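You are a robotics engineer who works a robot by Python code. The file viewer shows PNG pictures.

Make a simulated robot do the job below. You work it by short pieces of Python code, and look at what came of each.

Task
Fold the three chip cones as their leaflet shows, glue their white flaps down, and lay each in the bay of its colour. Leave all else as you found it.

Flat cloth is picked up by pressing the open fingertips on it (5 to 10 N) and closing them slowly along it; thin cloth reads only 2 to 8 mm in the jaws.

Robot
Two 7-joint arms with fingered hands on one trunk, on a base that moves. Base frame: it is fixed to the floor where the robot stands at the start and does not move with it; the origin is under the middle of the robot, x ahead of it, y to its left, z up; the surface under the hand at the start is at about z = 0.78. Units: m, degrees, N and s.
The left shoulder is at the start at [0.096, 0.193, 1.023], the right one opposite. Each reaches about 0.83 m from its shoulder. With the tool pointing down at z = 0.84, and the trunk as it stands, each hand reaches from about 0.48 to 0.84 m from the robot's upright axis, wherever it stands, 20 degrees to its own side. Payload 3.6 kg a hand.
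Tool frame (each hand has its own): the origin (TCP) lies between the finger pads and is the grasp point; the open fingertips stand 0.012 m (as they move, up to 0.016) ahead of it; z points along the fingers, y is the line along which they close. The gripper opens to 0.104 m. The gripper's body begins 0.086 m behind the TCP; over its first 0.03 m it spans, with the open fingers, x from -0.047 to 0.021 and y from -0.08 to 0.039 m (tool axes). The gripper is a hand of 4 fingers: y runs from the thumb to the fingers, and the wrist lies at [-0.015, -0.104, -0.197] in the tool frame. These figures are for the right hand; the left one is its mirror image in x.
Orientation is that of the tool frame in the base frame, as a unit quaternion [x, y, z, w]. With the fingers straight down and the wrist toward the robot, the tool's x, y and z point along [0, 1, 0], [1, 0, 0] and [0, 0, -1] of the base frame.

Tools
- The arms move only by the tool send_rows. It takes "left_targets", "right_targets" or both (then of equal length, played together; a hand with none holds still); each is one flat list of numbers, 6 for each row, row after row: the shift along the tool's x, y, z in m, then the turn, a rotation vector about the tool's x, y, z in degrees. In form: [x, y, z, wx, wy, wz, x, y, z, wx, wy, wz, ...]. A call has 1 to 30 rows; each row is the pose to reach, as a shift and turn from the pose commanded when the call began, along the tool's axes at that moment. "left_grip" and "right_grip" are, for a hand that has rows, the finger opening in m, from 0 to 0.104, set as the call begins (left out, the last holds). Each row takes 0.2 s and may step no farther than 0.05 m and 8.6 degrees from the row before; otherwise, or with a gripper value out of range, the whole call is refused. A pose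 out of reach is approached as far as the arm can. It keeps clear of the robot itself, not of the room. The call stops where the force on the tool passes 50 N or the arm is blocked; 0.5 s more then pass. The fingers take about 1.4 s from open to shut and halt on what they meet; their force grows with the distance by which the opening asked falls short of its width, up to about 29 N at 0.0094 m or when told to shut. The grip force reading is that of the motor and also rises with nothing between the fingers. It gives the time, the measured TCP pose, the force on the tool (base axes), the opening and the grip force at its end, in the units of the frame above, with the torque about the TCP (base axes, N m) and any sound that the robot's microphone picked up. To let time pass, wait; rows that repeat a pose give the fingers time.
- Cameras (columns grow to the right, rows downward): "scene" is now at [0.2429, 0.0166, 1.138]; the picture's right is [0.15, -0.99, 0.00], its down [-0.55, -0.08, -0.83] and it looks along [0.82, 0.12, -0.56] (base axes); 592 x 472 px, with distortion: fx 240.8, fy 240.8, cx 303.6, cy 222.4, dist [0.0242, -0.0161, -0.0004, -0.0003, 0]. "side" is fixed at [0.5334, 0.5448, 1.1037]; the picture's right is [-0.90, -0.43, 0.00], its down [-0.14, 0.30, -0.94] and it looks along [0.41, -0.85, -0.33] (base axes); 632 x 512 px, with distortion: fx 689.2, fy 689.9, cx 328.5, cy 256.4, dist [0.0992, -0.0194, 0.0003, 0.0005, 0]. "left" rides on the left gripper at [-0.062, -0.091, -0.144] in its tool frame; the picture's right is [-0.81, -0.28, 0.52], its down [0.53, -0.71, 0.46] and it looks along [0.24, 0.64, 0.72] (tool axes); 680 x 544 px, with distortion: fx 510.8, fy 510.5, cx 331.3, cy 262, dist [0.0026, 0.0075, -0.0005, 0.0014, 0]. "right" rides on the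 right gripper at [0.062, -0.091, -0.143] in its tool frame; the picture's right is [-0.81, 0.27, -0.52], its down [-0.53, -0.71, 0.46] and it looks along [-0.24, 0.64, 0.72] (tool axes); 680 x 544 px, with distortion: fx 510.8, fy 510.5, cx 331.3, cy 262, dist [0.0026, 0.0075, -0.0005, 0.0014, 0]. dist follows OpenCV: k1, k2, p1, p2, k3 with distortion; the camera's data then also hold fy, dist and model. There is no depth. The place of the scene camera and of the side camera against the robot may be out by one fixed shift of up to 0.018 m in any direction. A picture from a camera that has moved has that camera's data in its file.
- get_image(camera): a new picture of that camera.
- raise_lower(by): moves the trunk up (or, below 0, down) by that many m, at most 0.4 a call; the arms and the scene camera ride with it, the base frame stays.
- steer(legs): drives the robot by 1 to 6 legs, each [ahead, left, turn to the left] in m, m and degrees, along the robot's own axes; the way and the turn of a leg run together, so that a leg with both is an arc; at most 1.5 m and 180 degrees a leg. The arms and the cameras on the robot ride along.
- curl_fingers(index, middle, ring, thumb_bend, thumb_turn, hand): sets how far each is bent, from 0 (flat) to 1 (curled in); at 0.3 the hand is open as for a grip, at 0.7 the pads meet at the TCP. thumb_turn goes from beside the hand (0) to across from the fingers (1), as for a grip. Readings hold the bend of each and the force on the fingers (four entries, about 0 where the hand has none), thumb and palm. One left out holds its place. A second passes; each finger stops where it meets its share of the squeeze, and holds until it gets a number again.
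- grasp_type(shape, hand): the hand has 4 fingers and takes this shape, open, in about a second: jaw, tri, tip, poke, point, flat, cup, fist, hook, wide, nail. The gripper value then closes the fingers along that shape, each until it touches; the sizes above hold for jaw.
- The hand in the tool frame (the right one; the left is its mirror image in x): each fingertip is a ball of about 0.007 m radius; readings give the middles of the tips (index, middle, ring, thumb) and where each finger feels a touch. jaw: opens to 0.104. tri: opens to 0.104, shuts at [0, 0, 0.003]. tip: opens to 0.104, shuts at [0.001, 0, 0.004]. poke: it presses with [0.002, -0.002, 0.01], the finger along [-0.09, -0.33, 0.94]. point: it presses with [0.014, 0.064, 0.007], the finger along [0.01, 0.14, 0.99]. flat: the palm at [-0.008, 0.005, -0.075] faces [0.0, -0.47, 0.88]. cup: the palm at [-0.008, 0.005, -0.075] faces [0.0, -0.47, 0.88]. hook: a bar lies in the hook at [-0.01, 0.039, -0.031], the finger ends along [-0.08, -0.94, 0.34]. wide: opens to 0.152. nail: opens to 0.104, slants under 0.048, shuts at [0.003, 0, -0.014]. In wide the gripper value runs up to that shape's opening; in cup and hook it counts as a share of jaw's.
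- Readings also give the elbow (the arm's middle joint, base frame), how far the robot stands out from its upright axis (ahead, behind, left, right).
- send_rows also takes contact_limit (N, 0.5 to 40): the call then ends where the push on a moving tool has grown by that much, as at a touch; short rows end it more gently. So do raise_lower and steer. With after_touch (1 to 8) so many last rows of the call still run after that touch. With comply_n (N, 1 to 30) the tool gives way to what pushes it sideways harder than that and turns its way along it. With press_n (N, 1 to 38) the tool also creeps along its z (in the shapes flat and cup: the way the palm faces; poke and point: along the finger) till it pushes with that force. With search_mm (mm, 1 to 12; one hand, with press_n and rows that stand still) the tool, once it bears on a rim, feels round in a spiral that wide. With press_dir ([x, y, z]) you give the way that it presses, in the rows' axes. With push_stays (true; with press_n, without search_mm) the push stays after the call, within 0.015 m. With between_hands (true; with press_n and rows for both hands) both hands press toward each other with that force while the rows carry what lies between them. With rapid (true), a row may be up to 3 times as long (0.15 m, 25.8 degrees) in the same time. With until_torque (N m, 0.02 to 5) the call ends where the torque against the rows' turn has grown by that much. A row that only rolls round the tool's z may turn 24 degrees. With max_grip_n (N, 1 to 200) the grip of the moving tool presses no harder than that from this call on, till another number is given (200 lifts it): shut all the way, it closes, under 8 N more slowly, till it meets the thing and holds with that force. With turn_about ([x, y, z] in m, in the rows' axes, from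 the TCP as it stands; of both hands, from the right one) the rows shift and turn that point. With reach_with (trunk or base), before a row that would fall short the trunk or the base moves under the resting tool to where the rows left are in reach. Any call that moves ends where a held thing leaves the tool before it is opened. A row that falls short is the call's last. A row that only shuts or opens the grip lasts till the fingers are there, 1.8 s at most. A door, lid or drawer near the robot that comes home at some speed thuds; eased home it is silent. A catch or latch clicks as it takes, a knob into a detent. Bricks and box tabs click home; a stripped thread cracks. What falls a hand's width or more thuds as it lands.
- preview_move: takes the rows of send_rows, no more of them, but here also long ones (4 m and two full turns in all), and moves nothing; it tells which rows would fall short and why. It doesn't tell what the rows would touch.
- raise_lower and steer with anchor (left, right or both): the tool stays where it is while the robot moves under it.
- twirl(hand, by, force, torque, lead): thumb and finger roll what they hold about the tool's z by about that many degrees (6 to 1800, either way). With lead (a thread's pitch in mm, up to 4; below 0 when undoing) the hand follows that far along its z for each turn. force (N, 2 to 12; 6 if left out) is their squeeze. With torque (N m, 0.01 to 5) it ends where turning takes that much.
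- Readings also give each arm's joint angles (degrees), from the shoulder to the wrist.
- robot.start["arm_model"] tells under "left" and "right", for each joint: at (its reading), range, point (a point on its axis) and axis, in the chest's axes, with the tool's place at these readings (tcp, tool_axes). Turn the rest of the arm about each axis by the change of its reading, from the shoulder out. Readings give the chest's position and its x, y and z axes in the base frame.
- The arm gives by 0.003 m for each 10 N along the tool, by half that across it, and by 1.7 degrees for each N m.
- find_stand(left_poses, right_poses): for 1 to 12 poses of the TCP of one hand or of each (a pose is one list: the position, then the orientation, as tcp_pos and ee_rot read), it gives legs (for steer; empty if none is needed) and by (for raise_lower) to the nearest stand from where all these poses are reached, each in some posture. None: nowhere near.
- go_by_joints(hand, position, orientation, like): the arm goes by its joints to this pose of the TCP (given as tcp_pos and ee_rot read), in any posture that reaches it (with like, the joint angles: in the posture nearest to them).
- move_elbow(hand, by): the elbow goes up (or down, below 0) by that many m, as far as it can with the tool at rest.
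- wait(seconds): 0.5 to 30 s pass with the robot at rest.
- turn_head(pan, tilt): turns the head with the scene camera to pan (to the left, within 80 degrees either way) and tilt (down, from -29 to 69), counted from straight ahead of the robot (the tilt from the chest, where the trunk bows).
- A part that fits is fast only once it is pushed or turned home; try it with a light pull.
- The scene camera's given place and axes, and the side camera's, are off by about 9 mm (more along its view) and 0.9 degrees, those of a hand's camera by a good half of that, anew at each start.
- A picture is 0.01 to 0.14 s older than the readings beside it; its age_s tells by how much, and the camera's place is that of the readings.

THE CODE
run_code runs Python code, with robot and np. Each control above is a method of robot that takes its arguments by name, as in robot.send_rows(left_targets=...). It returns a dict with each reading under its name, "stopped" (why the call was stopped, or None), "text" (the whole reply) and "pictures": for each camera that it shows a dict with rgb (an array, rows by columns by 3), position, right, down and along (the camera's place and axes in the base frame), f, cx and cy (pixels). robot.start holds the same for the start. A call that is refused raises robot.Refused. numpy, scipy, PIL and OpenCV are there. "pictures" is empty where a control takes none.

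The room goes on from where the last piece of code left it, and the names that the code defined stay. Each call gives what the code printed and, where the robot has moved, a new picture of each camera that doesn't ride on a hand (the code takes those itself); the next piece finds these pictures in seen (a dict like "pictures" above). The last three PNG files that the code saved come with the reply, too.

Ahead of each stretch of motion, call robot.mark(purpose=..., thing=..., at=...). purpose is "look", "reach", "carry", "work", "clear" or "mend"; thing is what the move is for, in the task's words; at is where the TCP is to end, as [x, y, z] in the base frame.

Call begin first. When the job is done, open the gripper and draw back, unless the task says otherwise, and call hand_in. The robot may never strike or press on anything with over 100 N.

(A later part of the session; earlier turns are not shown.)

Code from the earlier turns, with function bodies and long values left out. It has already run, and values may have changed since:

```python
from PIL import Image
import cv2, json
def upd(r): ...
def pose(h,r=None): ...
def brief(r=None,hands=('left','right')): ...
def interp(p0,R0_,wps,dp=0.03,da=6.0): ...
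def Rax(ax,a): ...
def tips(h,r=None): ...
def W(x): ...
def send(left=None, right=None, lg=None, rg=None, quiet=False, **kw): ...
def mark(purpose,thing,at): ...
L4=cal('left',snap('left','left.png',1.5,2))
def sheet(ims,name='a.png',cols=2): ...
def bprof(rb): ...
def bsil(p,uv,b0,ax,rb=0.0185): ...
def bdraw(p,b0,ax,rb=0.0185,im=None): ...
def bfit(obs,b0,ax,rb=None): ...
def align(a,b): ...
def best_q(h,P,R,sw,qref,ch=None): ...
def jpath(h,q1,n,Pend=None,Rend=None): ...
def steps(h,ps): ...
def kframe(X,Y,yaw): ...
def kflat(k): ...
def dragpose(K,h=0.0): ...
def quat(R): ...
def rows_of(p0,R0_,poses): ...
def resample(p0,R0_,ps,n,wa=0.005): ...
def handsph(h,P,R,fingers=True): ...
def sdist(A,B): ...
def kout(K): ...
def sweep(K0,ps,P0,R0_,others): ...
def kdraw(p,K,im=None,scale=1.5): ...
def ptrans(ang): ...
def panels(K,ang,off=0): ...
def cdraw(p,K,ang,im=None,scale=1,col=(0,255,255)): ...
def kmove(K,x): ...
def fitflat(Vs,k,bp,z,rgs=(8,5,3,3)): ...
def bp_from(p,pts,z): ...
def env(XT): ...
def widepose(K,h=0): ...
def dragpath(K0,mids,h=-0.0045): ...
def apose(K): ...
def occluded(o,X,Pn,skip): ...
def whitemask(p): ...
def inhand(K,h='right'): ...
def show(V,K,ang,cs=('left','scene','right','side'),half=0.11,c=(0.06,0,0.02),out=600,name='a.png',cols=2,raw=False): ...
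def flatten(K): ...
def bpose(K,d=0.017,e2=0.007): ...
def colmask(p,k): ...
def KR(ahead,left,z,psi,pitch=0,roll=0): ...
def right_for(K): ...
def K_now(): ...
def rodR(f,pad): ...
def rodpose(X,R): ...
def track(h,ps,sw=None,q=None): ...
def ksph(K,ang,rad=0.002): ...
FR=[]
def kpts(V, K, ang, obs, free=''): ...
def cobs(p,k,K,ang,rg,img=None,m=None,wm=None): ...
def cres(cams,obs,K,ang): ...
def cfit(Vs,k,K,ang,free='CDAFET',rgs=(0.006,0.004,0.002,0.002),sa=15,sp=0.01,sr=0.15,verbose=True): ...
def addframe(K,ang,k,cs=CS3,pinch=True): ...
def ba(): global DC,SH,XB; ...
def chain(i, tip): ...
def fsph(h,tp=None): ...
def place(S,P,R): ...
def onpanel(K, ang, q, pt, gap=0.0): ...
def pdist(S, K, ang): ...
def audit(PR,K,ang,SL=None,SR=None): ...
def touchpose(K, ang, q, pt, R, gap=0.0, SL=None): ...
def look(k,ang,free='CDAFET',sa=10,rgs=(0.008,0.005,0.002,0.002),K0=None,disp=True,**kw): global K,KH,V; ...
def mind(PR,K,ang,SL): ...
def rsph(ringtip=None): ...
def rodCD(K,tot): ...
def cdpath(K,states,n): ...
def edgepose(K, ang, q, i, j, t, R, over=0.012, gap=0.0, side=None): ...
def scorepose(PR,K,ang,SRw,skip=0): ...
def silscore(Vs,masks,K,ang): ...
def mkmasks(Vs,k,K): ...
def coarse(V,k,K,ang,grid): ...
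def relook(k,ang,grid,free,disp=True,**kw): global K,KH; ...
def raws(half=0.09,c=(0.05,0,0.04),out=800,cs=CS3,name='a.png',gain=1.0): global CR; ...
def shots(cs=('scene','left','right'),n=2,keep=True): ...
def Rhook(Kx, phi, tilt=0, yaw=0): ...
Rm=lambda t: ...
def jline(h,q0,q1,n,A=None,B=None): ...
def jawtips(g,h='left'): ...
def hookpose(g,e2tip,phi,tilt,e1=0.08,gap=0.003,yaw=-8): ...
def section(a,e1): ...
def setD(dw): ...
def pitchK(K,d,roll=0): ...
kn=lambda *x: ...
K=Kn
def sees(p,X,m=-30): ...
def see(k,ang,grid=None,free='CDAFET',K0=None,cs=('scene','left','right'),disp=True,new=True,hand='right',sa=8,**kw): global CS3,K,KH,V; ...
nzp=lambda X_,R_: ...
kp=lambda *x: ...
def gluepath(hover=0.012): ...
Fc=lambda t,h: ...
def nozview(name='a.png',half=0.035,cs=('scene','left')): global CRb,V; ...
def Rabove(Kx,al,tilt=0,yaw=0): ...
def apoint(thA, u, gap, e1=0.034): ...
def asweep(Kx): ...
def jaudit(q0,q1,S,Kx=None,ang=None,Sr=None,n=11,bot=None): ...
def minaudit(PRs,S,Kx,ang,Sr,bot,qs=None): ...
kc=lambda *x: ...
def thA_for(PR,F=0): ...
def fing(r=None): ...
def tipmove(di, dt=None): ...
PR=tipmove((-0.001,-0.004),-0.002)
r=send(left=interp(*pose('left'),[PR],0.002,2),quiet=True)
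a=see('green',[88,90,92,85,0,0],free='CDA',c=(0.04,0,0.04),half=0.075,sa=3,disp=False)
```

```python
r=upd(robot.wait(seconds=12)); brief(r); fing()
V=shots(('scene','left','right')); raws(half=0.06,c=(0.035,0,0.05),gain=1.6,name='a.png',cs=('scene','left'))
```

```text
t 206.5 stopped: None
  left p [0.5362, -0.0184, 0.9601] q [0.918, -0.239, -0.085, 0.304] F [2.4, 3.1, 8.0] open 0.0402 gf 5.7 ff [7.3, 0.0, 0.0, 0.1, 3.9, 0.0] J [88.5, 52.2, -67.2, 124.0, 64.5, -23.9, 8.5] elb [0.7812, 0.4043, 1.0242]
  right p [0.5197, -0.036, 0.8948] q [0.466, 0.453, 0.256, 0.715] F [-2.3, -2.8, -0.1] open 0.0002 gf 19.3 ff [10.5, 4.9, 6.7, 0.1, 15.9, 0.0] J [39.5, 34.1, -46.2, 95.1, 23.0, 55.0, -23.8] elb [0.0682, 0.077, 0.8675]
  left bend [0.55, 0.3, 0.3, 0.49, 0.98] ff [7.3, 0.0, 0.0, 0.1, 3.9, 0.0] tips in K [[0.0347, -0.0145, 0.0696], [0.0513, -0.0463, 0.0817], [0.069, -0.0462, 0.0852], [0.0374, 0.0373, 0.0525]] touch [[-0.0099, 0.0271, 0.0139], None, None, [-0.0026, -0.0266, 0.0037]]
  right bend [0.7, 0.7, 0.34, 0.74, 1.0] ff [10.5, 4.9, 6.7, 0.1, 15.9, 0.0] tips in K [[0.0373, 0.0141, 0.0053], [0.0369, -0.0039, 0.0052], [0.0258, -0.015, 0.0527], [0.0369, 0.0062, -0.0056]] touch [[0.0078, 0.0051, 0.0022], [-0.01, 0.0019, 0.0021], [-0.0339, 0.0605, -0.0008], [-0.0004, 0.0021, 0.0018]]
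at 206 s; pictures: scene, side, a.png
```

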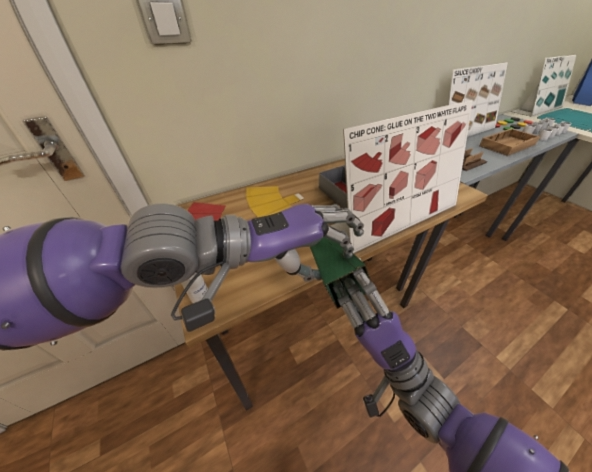

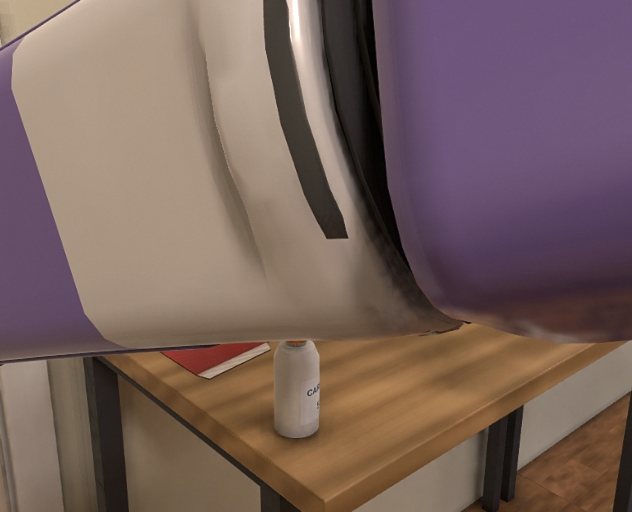

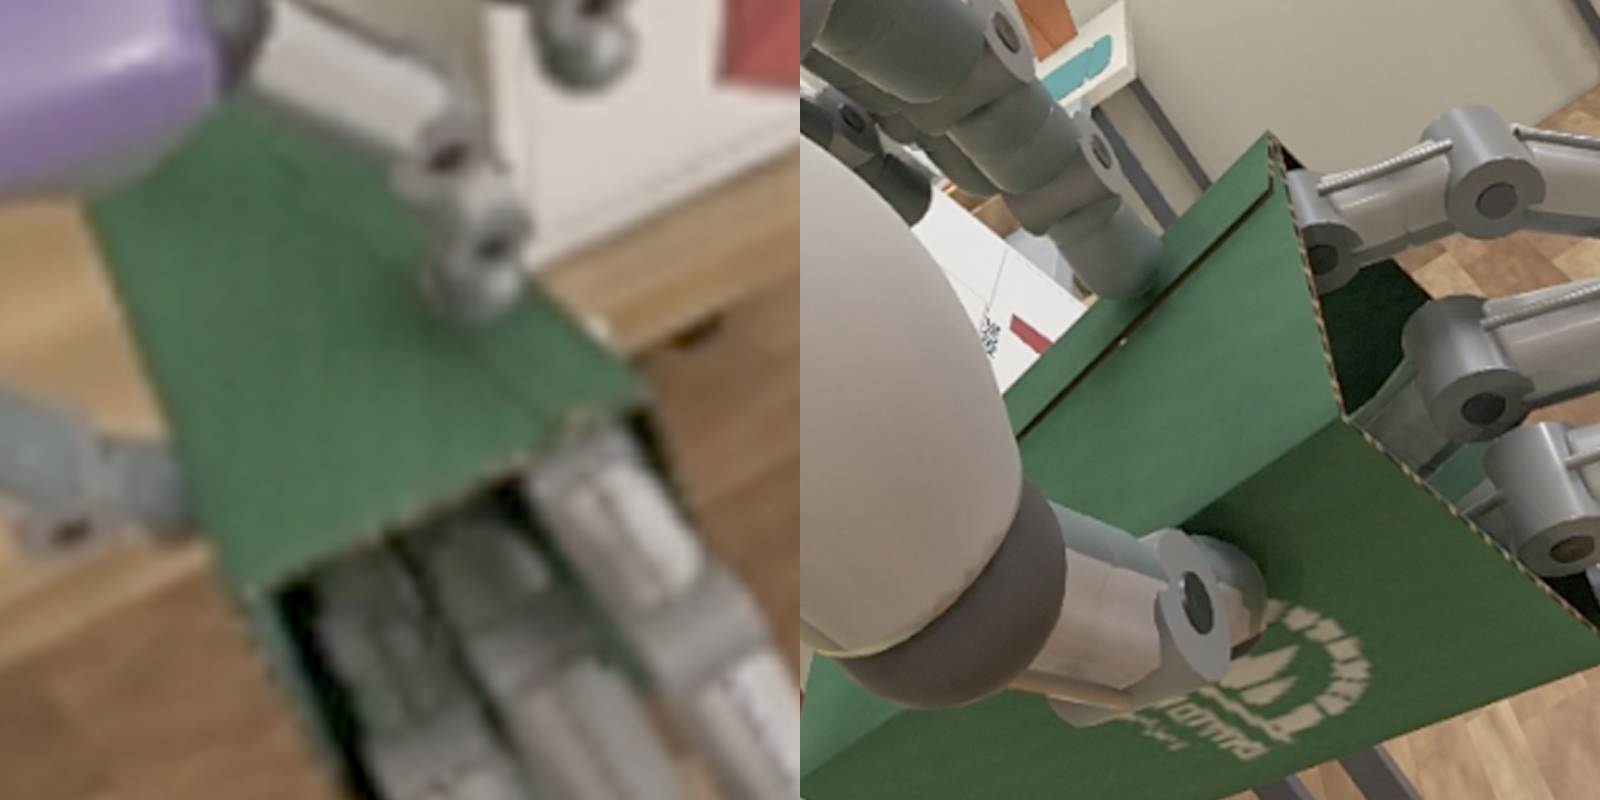

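```python
PR=tipmove((0.0,0.008),0.003); mark('clear','long white flap',PR[0])
r=send(left=interp(*pose('left'),[PR],0.004,3),quiet=True); print(r['time_s'],r['left_wrist_force'],r['right_wrist_force'])
a=see('green',[88,90,92,88,0,0],free='CDA',c=(0.04,0,0.04),half=0.075,sa=5,disp=False)
fing(); print(section(a,0.035))
raws(half=0.06,c=(0.035,0,0.05),gain=1.6,name='b.png',cs=('scene','left'))
```

```text
207.4 [2.5, 1.9, 2.2] [-2.5, -1.4, 0.2]
fit [15, 45, 40] inl 0.95 ang {'C': 91.4, 'D': 88.0, 'A': 88.8, 'F': 88.0, 'E': 0.0, 'T': 0.0} sd [0.6 0.5 0.3 0.8 1.7 0.6]
in hand (array([ 0.0365,  0.0053, -0.0061]), array([-1.2,  9.9,  4.1]))
  left bend [0.59, 0.3, 0.3, 0.49, 0.98] ff [3.6, 0.1, 0.1, 0.0, 3.7, 0.0] tips in K [[0.0371, -0.0155, 0.0665], [0.0551, -0.0499, 0.0802], [0.0728, -0.0491, 0.0836], [0.0381, 0.0322, 0.0484]] touch [[-0.0097, 0.0227, 0.012], None, None, [-0.0044, -0.0274, 0.0039]]
  right bend [0.7, 0.7, 0.32, 0.74, 1.0] ff [10.0, 6.0, 4.5, 0.1, 14.0, 0.0] tips in K [[0.0384, 0.0125, 0.0035], [0.0385, -0.0045, 0.0031], [0.0258, -0.0213, 0.0516], [0.0383, 0.0052, -0.0078]] touch [[0.0062, 0.0051, 0.0022], [-0.0093, 0.0031, 0.0035], [-0.0327, 0.0628, 0.0016], [-0.0008, 0.0038, 0.002]]
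(array([0.028, 0.06 ]), array([-0.029,  0.059]))
at 207 s; pictures: scene, side, b.png
```

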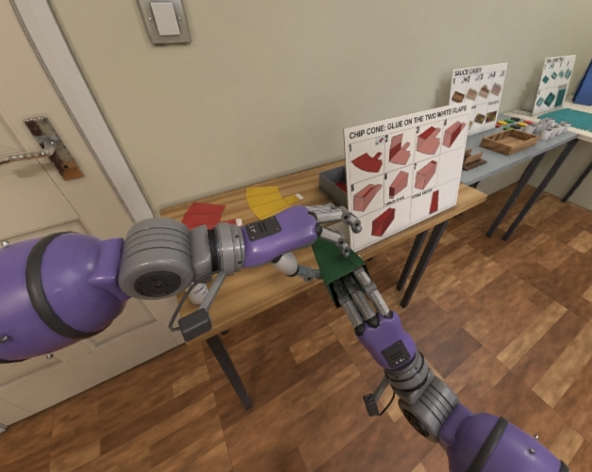

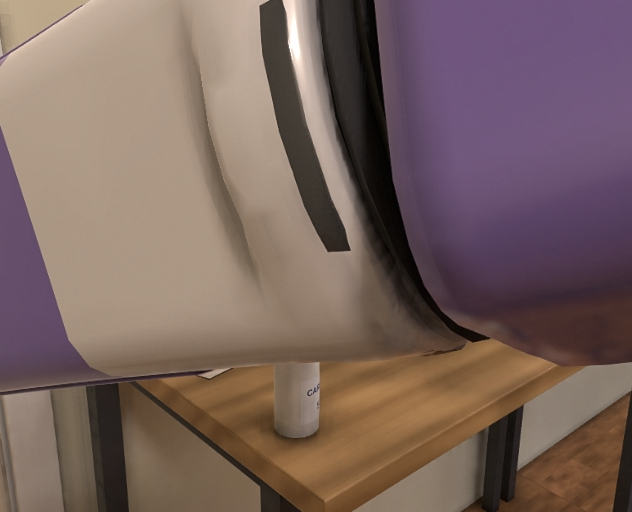

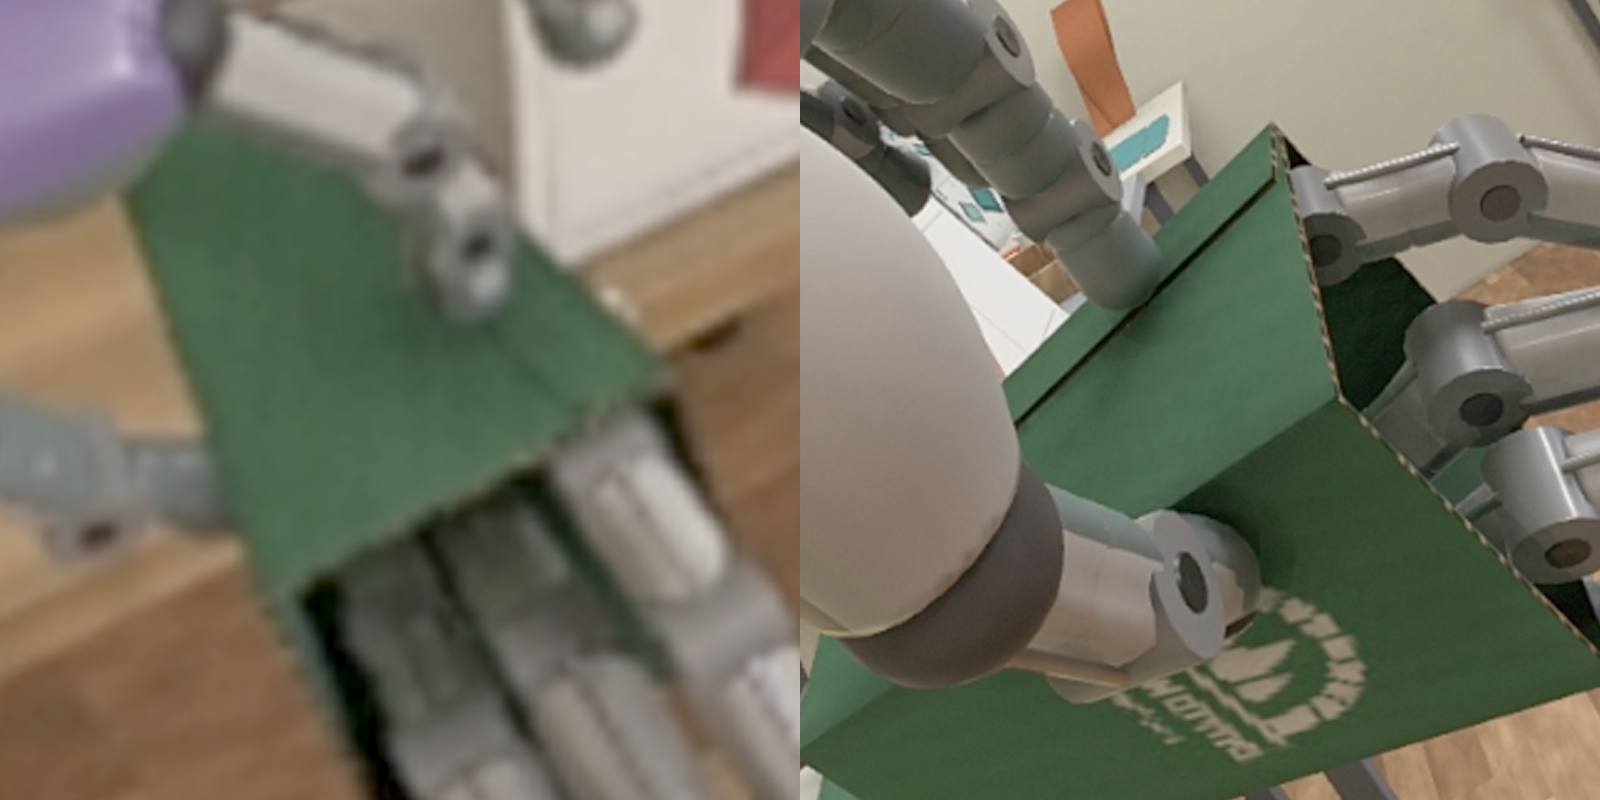

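```python
r=upd(robot.curl_fingers(hand='right',ring=0.365)); print(r['time_s']); fing()
r=upd(robot.curl_fingers(hand='left',index=0.46,thumb_bend=0.47)); print(r['time_s'])
a=see('green',[90,90,90,88,0,0],free='CDA',c=(0.04,0,0.04),half=0.075,sa=5,disp=False)
fing(); print(section(a,0.035))
raws(half=0.06,c=(0.035,0,0.05),gain=1.6,name='b.png',cs=('scene','left'))
```

```text
208.3
  left bend [0.64, 0.3, 0.3, 0.53, 0.98] ff [0.0, 0.0, 0.0, 0.1, 0.2, 0.1] tips in K [[0.0371, -0.0091, 0.0645], [0.0555, -0.0493, 0.0792], [0.0732, -0.0485, 0.0826], [0.0377, 0.0289, 0.0505]] touch None
  right bend [0.7, 0.7, 0.39, 0.74, 1.0] ff [9.6, 5.4, 0.1, 0.0, 15.0, 0.0] tips in K [[0.0396, 0.0144, 0.0041], [0.0397, -0.0026, 0.0038], [0.0295, -0.0148, 0.0434], [0.0394, 0.0071, -0.0072]] touch [[0.0057, 0.0056, 0.0021], [-0.0095, 0.0036, 0.0035], None, [-0.0017, 0.0027, 0.0022]]
209.3
fit [18, 38, 40] inl 0.92 ang {'C': 87.4, 'D': 87.9, 'A': 88.3, 'F': 88.0, 'E': 0.0, 'T': 0.0} sd [0.6 0.5 0.2 0.8 0.7 1. ]
in hand (array([ 0.0365,  0.0075, -0.0053]), array([ 1.8, 10.3,  3.7]))
  left bend [0.46, 0.3, 0.3, 0.46, 0.99] ff [0.0, 0.0, 0.0, 0.0, 0.2, 0.0] tips in K [[0.0346, -0.0324, 0.0712], [0.0504, -0.0518, 0.0786], [0.0681, -0.052, 0.0823], [0.039, 0.0396, 0.0458]] touch None
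  right bend [0.7, 0.7, 0.39, 0.74, 1.0] ff [9.1, 5.5, 0.0, 0.1, 15.0, 0.1] tips in K [[0.0387, 0.0144, 0.0044], [0.039, -0.0026, 0.0037], [0.0266, -0.0151, 0.0429], [0.0383, 0.0073, -0.007]] touch [[0.0059, 0.0056, 0.0022], [-0.0099, 0.0033, 0.0034], None, [-0.0009, 0.0029, 0.0017]]
(array([0.032, 0.06 ]), array([-0.025,  0.064]))
at 209 s; pictures: scene, side, b.png
```

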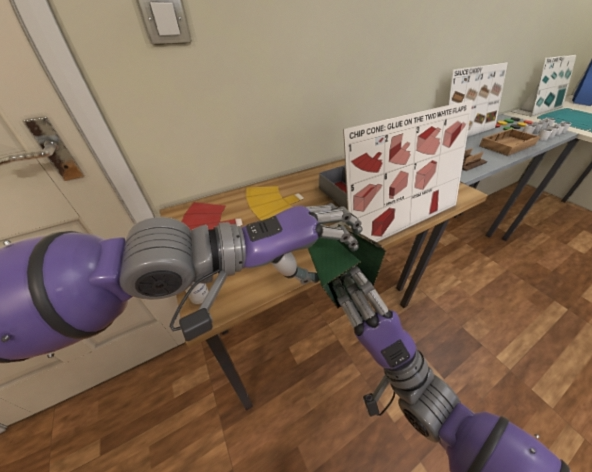

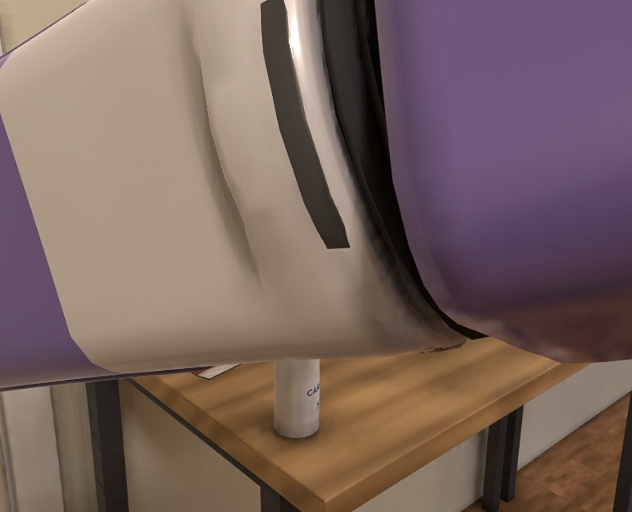

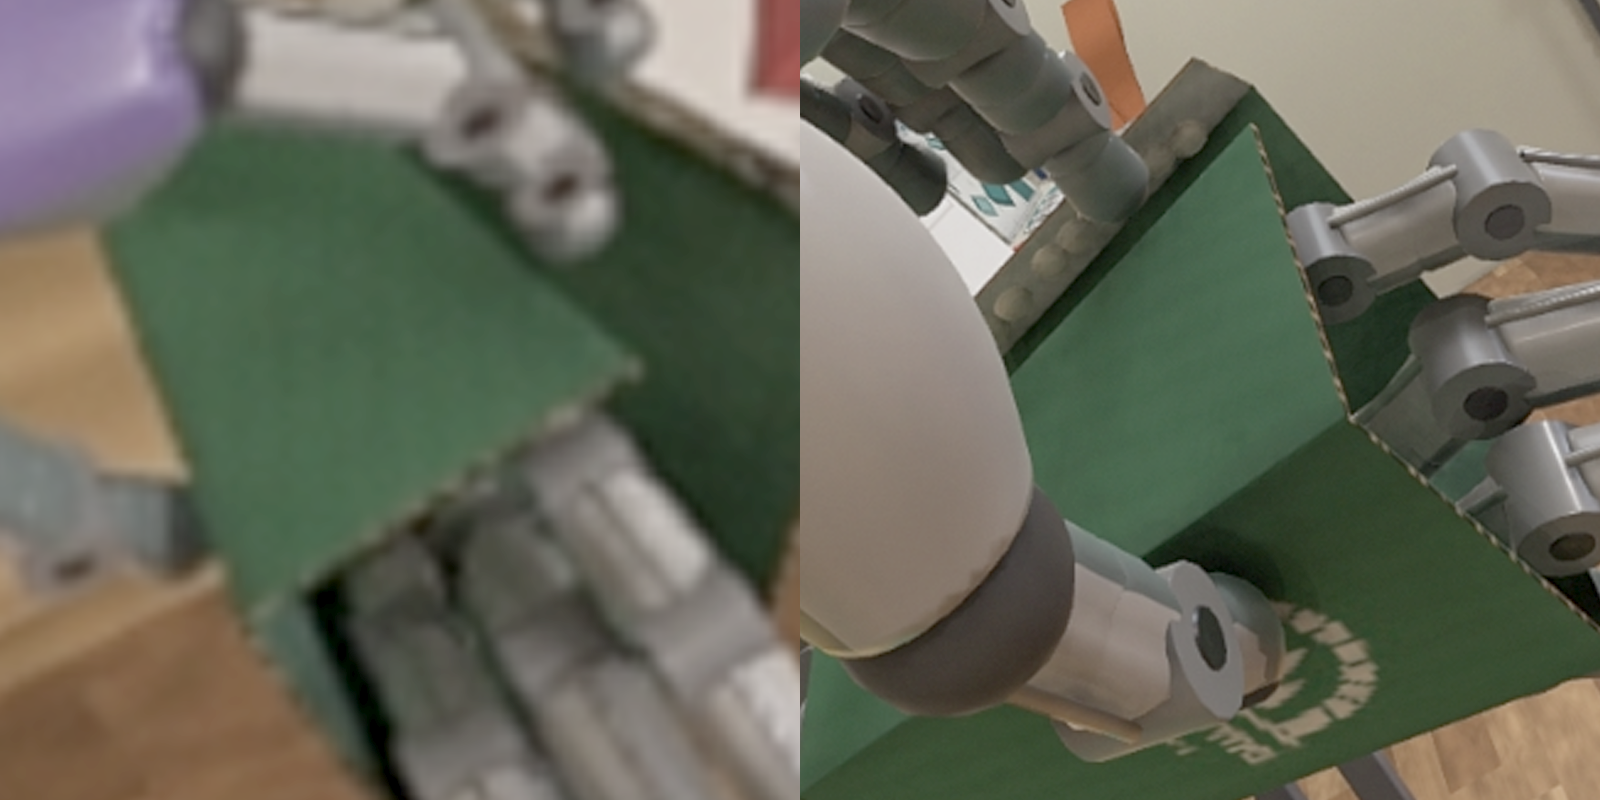

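```python
print([(i,f[1]['time_s'],list(f[0])) for i,f in enumerate(FR)])
ims=[]
def fr(t): return min(FR,key=lambda f:abs(f[1]['time_s']-t))
for t in (172.5,178.7,183.1,209.3):
    im=fr(t)[0]['left']['rgb']; ims.append(cv2.resize(im,None,fx=1.3,fy=1.3,interpolation=cv2.INTER_CUBIC))
sheet(ims,'a.png',2)
m=np.mean([robot.get_image(camera='left')['pictures']['left']['rgb'].astype(float) for _ in range(6)],0)
Image.fromarray(cv2.resize(np.clip(255*(m/255)**(1/1.6),0,255).astype(np.uint8)[100:420,200:520],None,fx=4,fy=4,interpolation=cv2.INTER_CUBIC)).save('b.png')
Image.fromarray(cv2.resize(L4['rgb'],None,fx=2,fy=2,interpolation=cv2.INTER_CUBIC)).save('c.png')
```

```text
[(0, 134.9, ['scene', 'left', 'right']), (1, 134.9, ['scene', 'left', 'right']), (2, 140.5, ['scene', 'left', 'right']), (3, 142.1, ['scene', 'left', 'right']), (4, 143.2, ['scene', 'left', 'right']), (5, 144.3, ['scene', 'left', 'right']), (6, 145.6, ['scene', 'left', 'right']), (7, 148.9, ['scene', 'left', 'right']), (8, 150.8, ['scene', 'left', 'right']), (9, 152.6, ['scene']), (10, 156.6, ['scene', 'left', 'right']), (11, 156.6, ['scene', 'left', 'right']), (12, 162.9, ['side', 'scene', 'left']), (13, 162.9, ['scene', 'right']), (14, 172.5, ['scene', 'left', 'right']), (15, 175.4, ['scene', 'left', 'right']), (16, 177.9, ['scene', 'left', 'right']), (17, 178.7, ['scene', 'left', 'right']), (18, 180.2, ['scene', 'left', 'right']), (19, 181.2, ['scene', 'left', 'right']), (20, 183.1, ['scene', 'left', 'right']), (21, 185.1, ['scene', 'left', 'right']), (22, 186.8, ['scene', 'left', 'right']), (23, 188.9, ['scene', 'left', 'right']), (24, 190.5, ['scene', 'left', 'right']), (25, 192.3, ['scene', 'left', 'right']), (26, 194.3, ['scene', 'left', 'right']), (27, 206.5, ['scene', 'left', 'right']), (28, 207.4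, ['scene', 'left', 'right']), (29, 209.3, ['scene', 'left', 'right'])]
at 209 s; pictures: a.png, b.png, c.png
```

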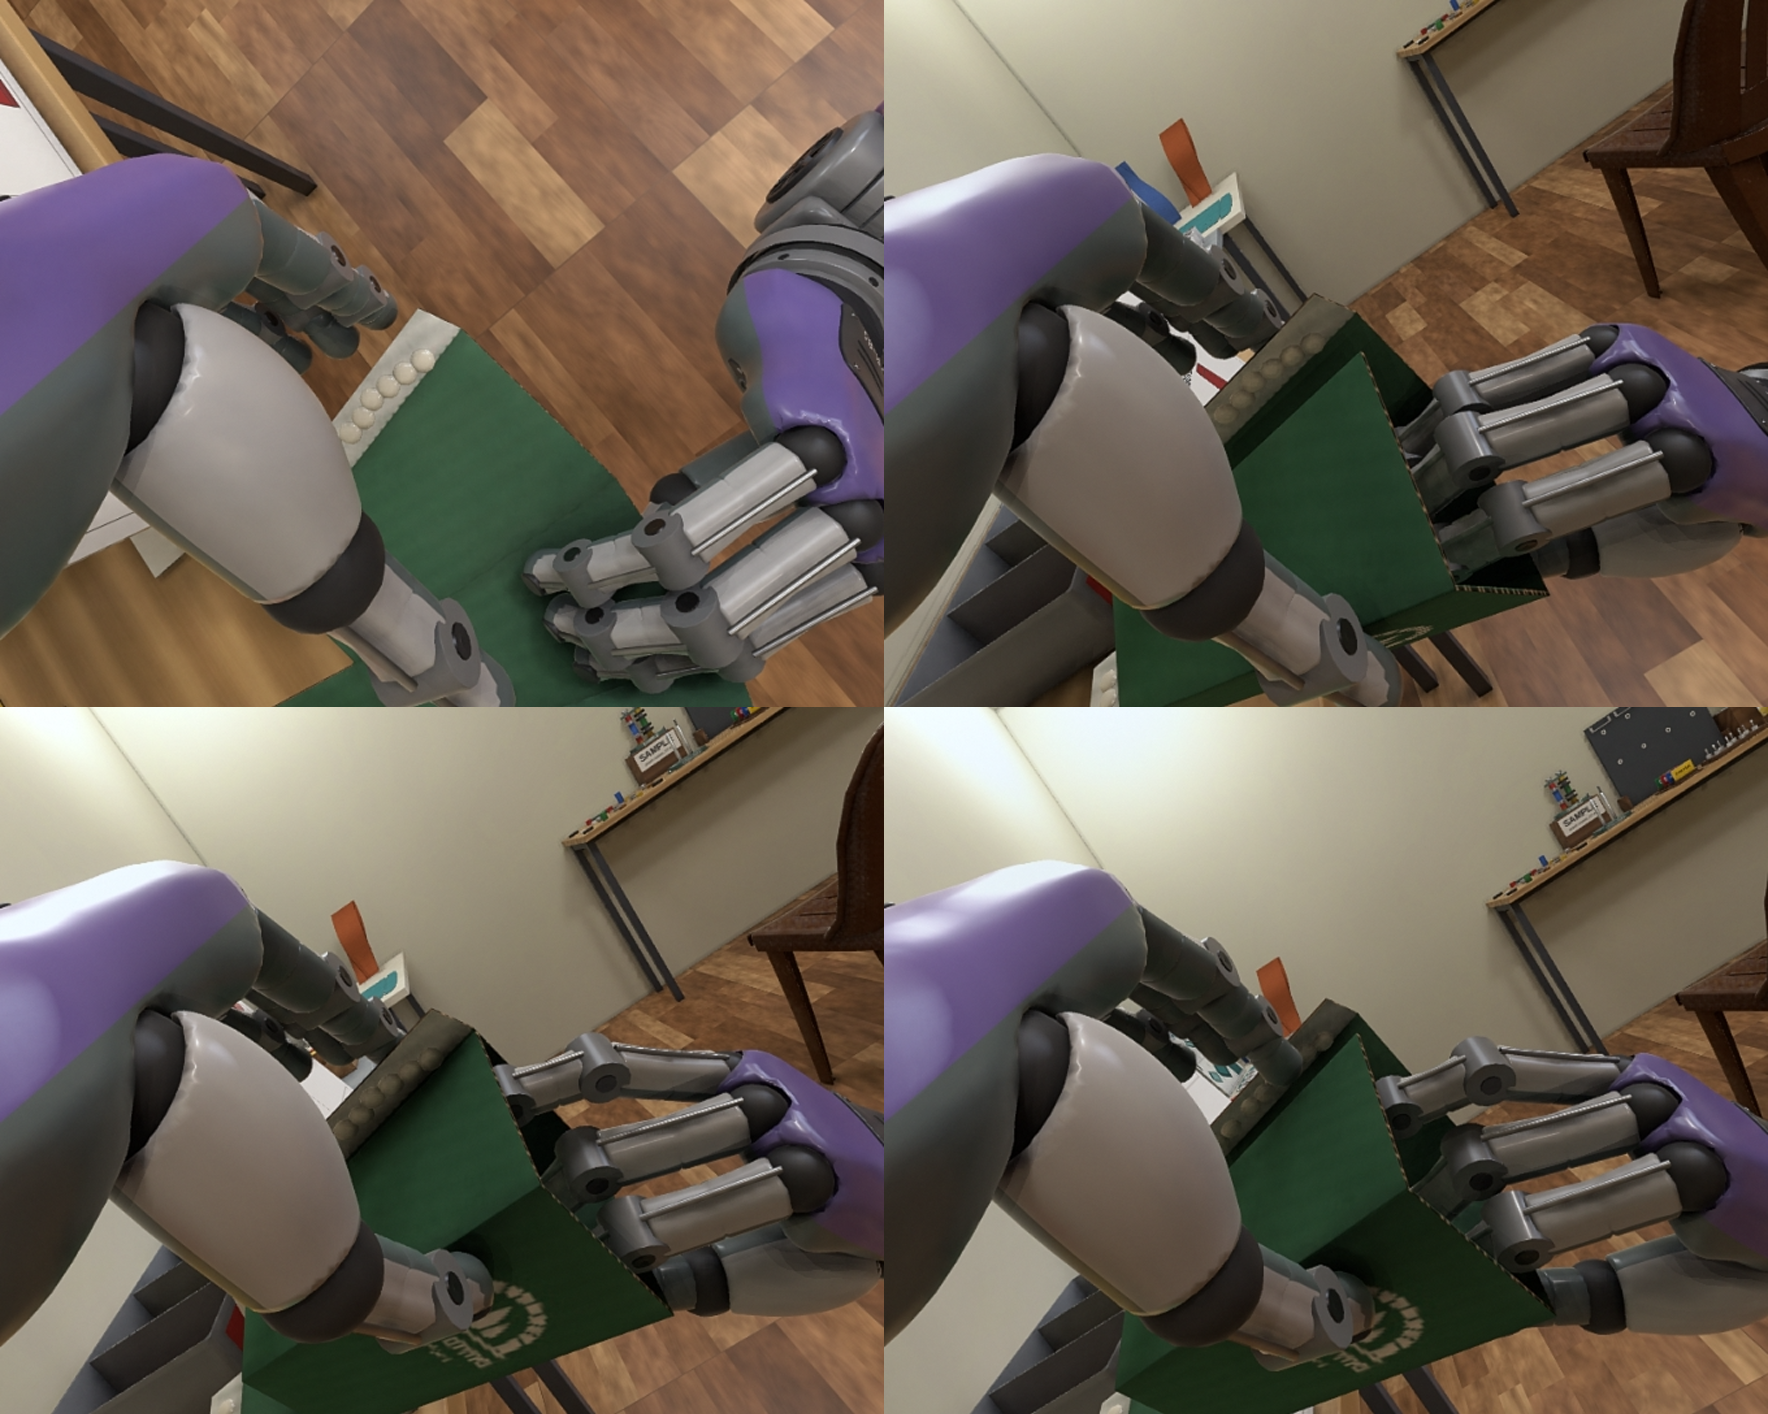

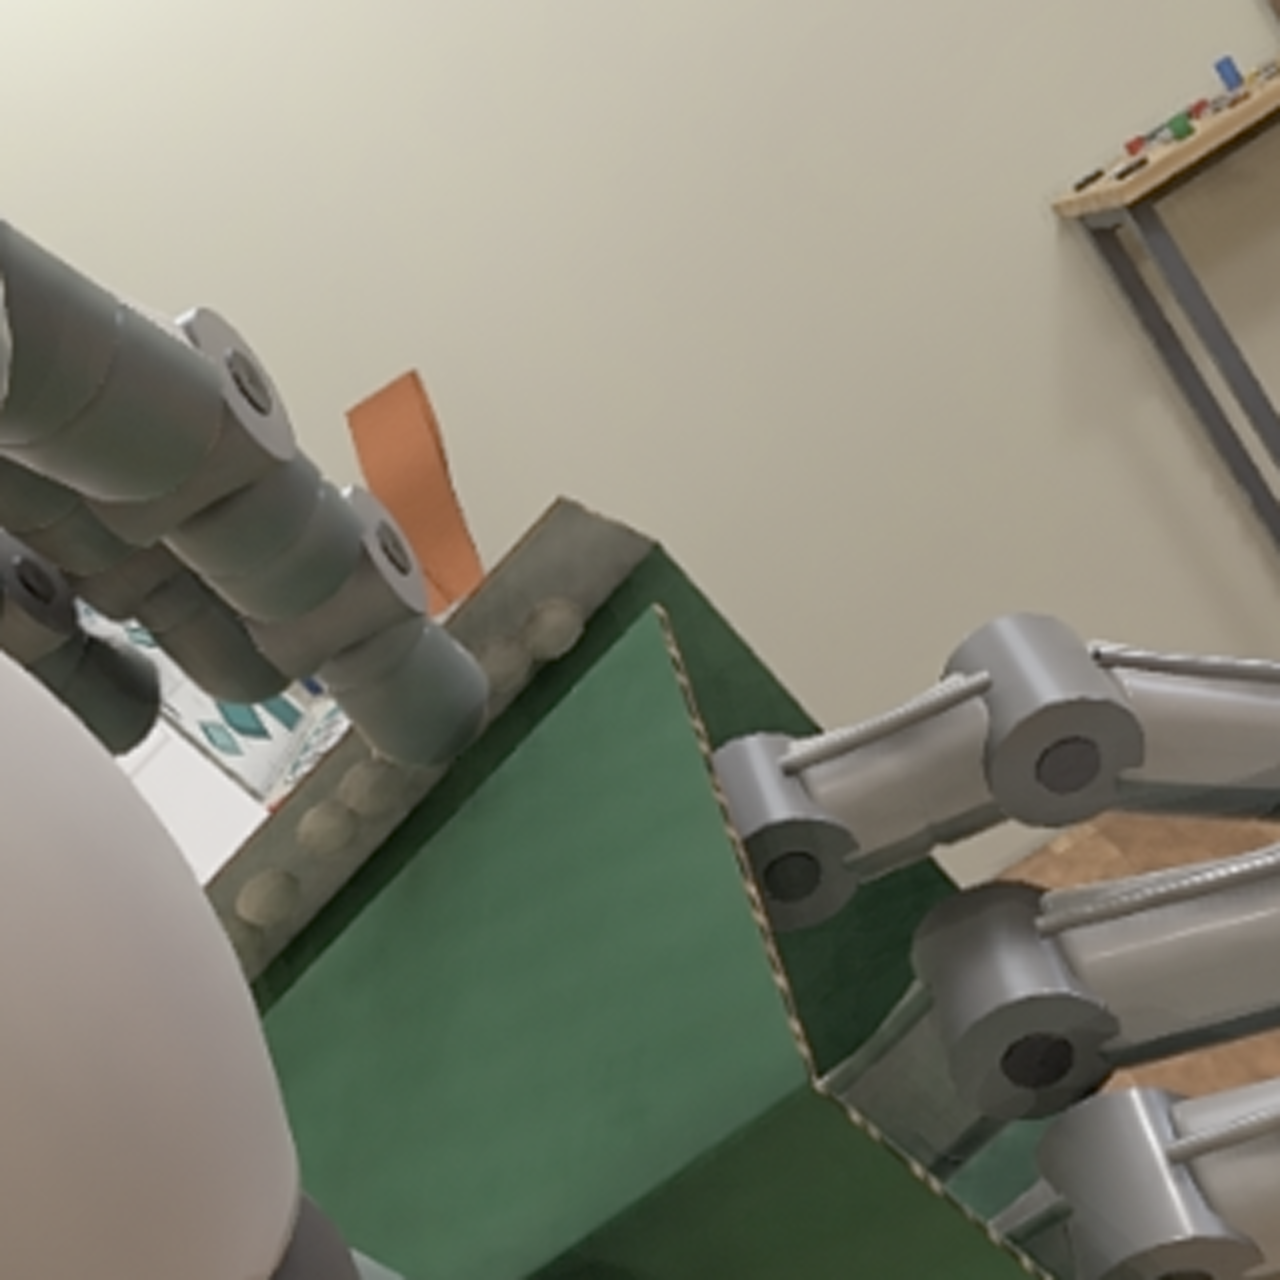

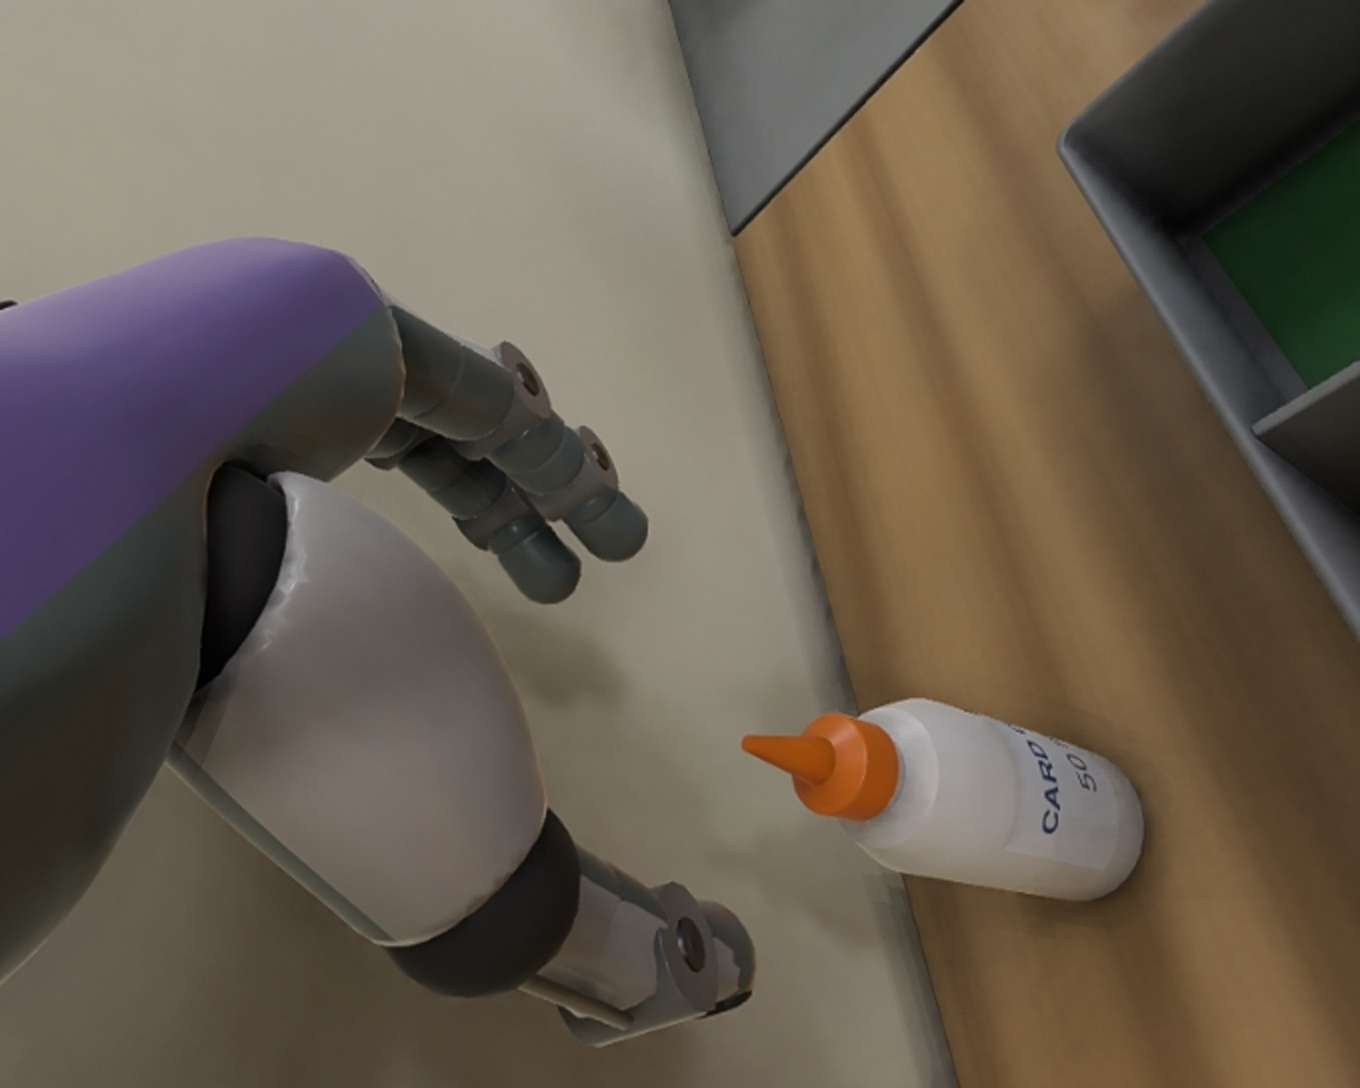

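```python
a=see('green',[88,90,55,48,0,0],grid=dict(A=range(40,75,5),F=range(25,80,10)),free='CDAF',c=(0.04,-0.02,0.04),half=0.085,sa=8)
def secAF(a,e1=0.035):
    Q=panels((np.zeros(3),np.eye(3)),a)['F']; f=lambda p,q:(p+(q-p)*(e1-p[0])/(q[0]-p[0]))[1:]
    return f(Q[3],Q[2]).round(4),f(Q[0],Q[1]).round(4)
print(secAF(a))
mark('mend','long white flap',pose('left')[0])
r=upd(robot.curl_fingers(hand='left',index=0.17,middle=0.05,ring=0.05)); print(r['time_s'],r['left_fingertips']); fing()
```

```text
coarse [(2438, [88.0, 90.0, 60.0, 75.0, 0.0, 0.0]), (2474, [88.0, 90.0, 65.0, 75.0, 0.0, 0.0]), (2515, [88.0, 90.0, 60.0, 65.0, 0.0, 0.0])]
fit [26, 34, 38] inl 0.97 ang {'C': 87.0, 'D': 88.0, 'A': 57.9, 'F': 75.0, 'E': 0.0, 'T': 0.0} sd [0.6 0.5 0.2 0.7 0.7 1.2 8. ]
in hand (array([ 0.0363,  0.0076, -0.005 ]), array([ 1.9, 10.1,  3.8]))
(array([-0.062 ,  0.0514]), array([-0.0516,  0.0623]))
210.5 [[-0.0083, 0.0758, -0.0062], [0.0103, 0.0957, -0.01], [0.0324, 0.092, -0.0185], [-0.0022, -0.0389, 0.0034]]
  left bend [0.18, 0.07, 0.05, 0.37, 1.0] ff [0.0, 0.0, 0.0, 0.1, 0.2, 0.1] tips in K [[0.0319, -0.0635, 0.0947], [0.0503, -0.0811, 0.1051], [0.0725, -0.0748, 0.1117], [0.0388, 0.0405, 0.0456]] touch None
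  right bend [0.7, 0.7, 0.39, 0.74, 1.0] ff [9.1, 5.5, 0.0, 0.0, 14.9, 0.1] tips in K [[0.0385, 0.0145, 0.0047], [0.0388, -0.0025, 0.004], [0.0264, -0.015, 0.0432], [0.0381, 0.0074, -0.0067]] touch [[0.0056, 0.0045, 0.0019], [-0.0097, 0.0032, 0.0025], None, [-0.0007, 0.0027, 0.0013]]
at 210 s; pictures: scene, side, a.png
```

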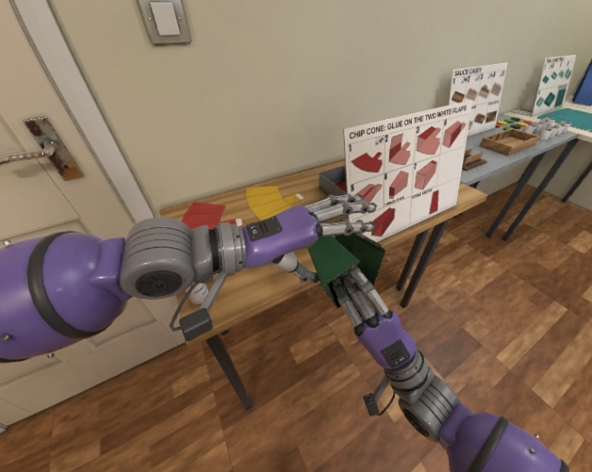

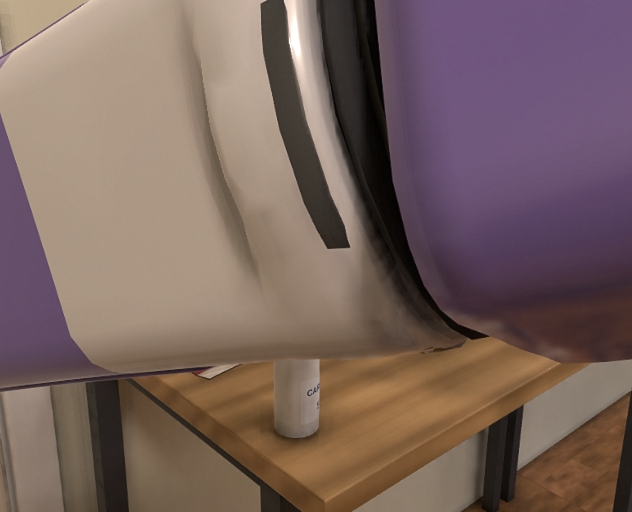

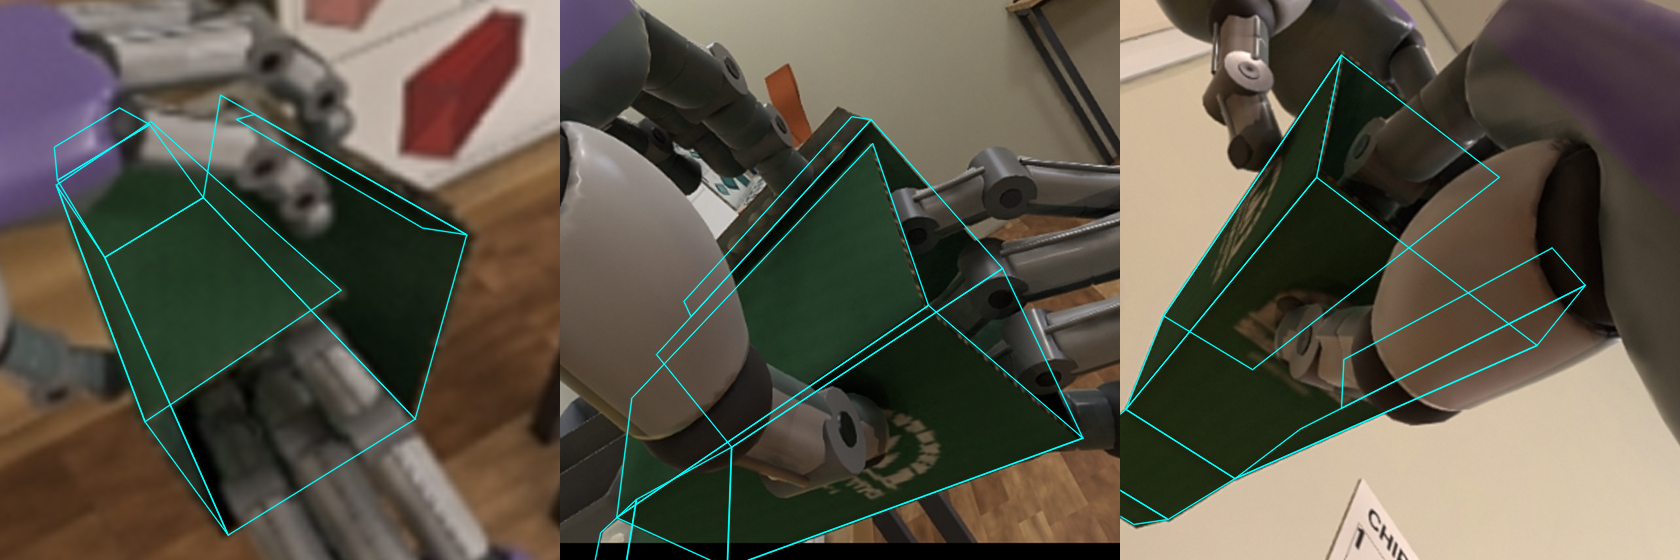

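```python
def thumbpose(tilt,th=(0.0365,0.050),e1=0.039):
    # left thumb tip to th (e2,e3), the line from thumb to index tilted up by tilt
    P,R=pose('left'); T=tips('left'); i,t=(T[0]-K[0])@K[1],(T[3]-K[0])@K[1]
    cur=np.degrees(np.arctan2(i[2]-t[2],t[1]-i[1])); M=K[1]@Rax([1,0,0],cur-tilt)@K[1].T
    return K[0]+K[1]@np.array([e1,*th])+M@(P-T[3]),M@R
PR=thumbpose(5,(0.037,0.050)); mark('mend','long white flap',PR[0])
r=send(left=interp(*pose('left'),[PR],0.01,7),quiet=True)
r=upd(robot.curl_fingers(hand='left',index=0.39)); print(r['time_s'])
a=see('green',[90,88,85,48,0,0],grid=dict(A=range(65,95,5)),free='CDA',c=(0.04,0,0.04),half=0.075,sa=4,disp=False)
fing(); print(section(a,0.035),secAF(a))
raws(half=0.06,c=(0.035,0,0.05),gain=1.6,name='b.png',cs=('scene','left'))
```

```text
212.9
coarse [(2968, [90.0, 88.0, 85.0, 48.0, 0.0, 0.0]), (3044, [90.0, 88.0, 80.0, 48.0, 0.0, 0.0]), (3439, [90.0, 88.0, 75.0, 48.0, 0.0, 0.0])]
fit [26, 47, 37] inl 0.95 ang {'C': 94.2, 'D': 88.5, 'A': 82.4, 'F': 48.0, 'E': 0.0, 'T': 0.0} sd [0.7 0.4 0.2 0.9 1.  0.7]
in hand (array([ 0.0364,  0.0072, -0.0052]), array([ 1.6, 10.8,  3.6]))
  left bend [0.39, 0.05, 0.05, 0.36, 1.0] ff [0.1, 0.0, 0.0, 0.0, 0.1, 0.0] tips in K [[0.0329, -0.0516, 0.0499], [0.0487, -0.1045, 0.0672], [0.0711, -0.0976, 0.0717], [0.0353, 0.034, 0.0504]] touch None
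  right bend [0.7, 0.7, 0.39, 0.74, 1.0] ff [9.0, 5.9, 0.0, 0.0, 14.8, 0.0] tips in K [[0.0386, 0.0142, 0.0046], [0.0389, -0.0028, 0.0039], [0.0263, -0.0155, 0.043], [0.0383, 0.0071, -0.0069]] touch [[0.0061, 0.0055, 0.0022], [-0.0101, 0.003, 0.0032], None, [-0.0011, 0.0026, 0.0018]]
(array([0.025, 0.06 ]), array([-0.032,  0.056])) (array([-0.0375,  0.0597]), array([-0.0277,  0.0711]))
at 213 s; pictures: scene, side, b.png
```

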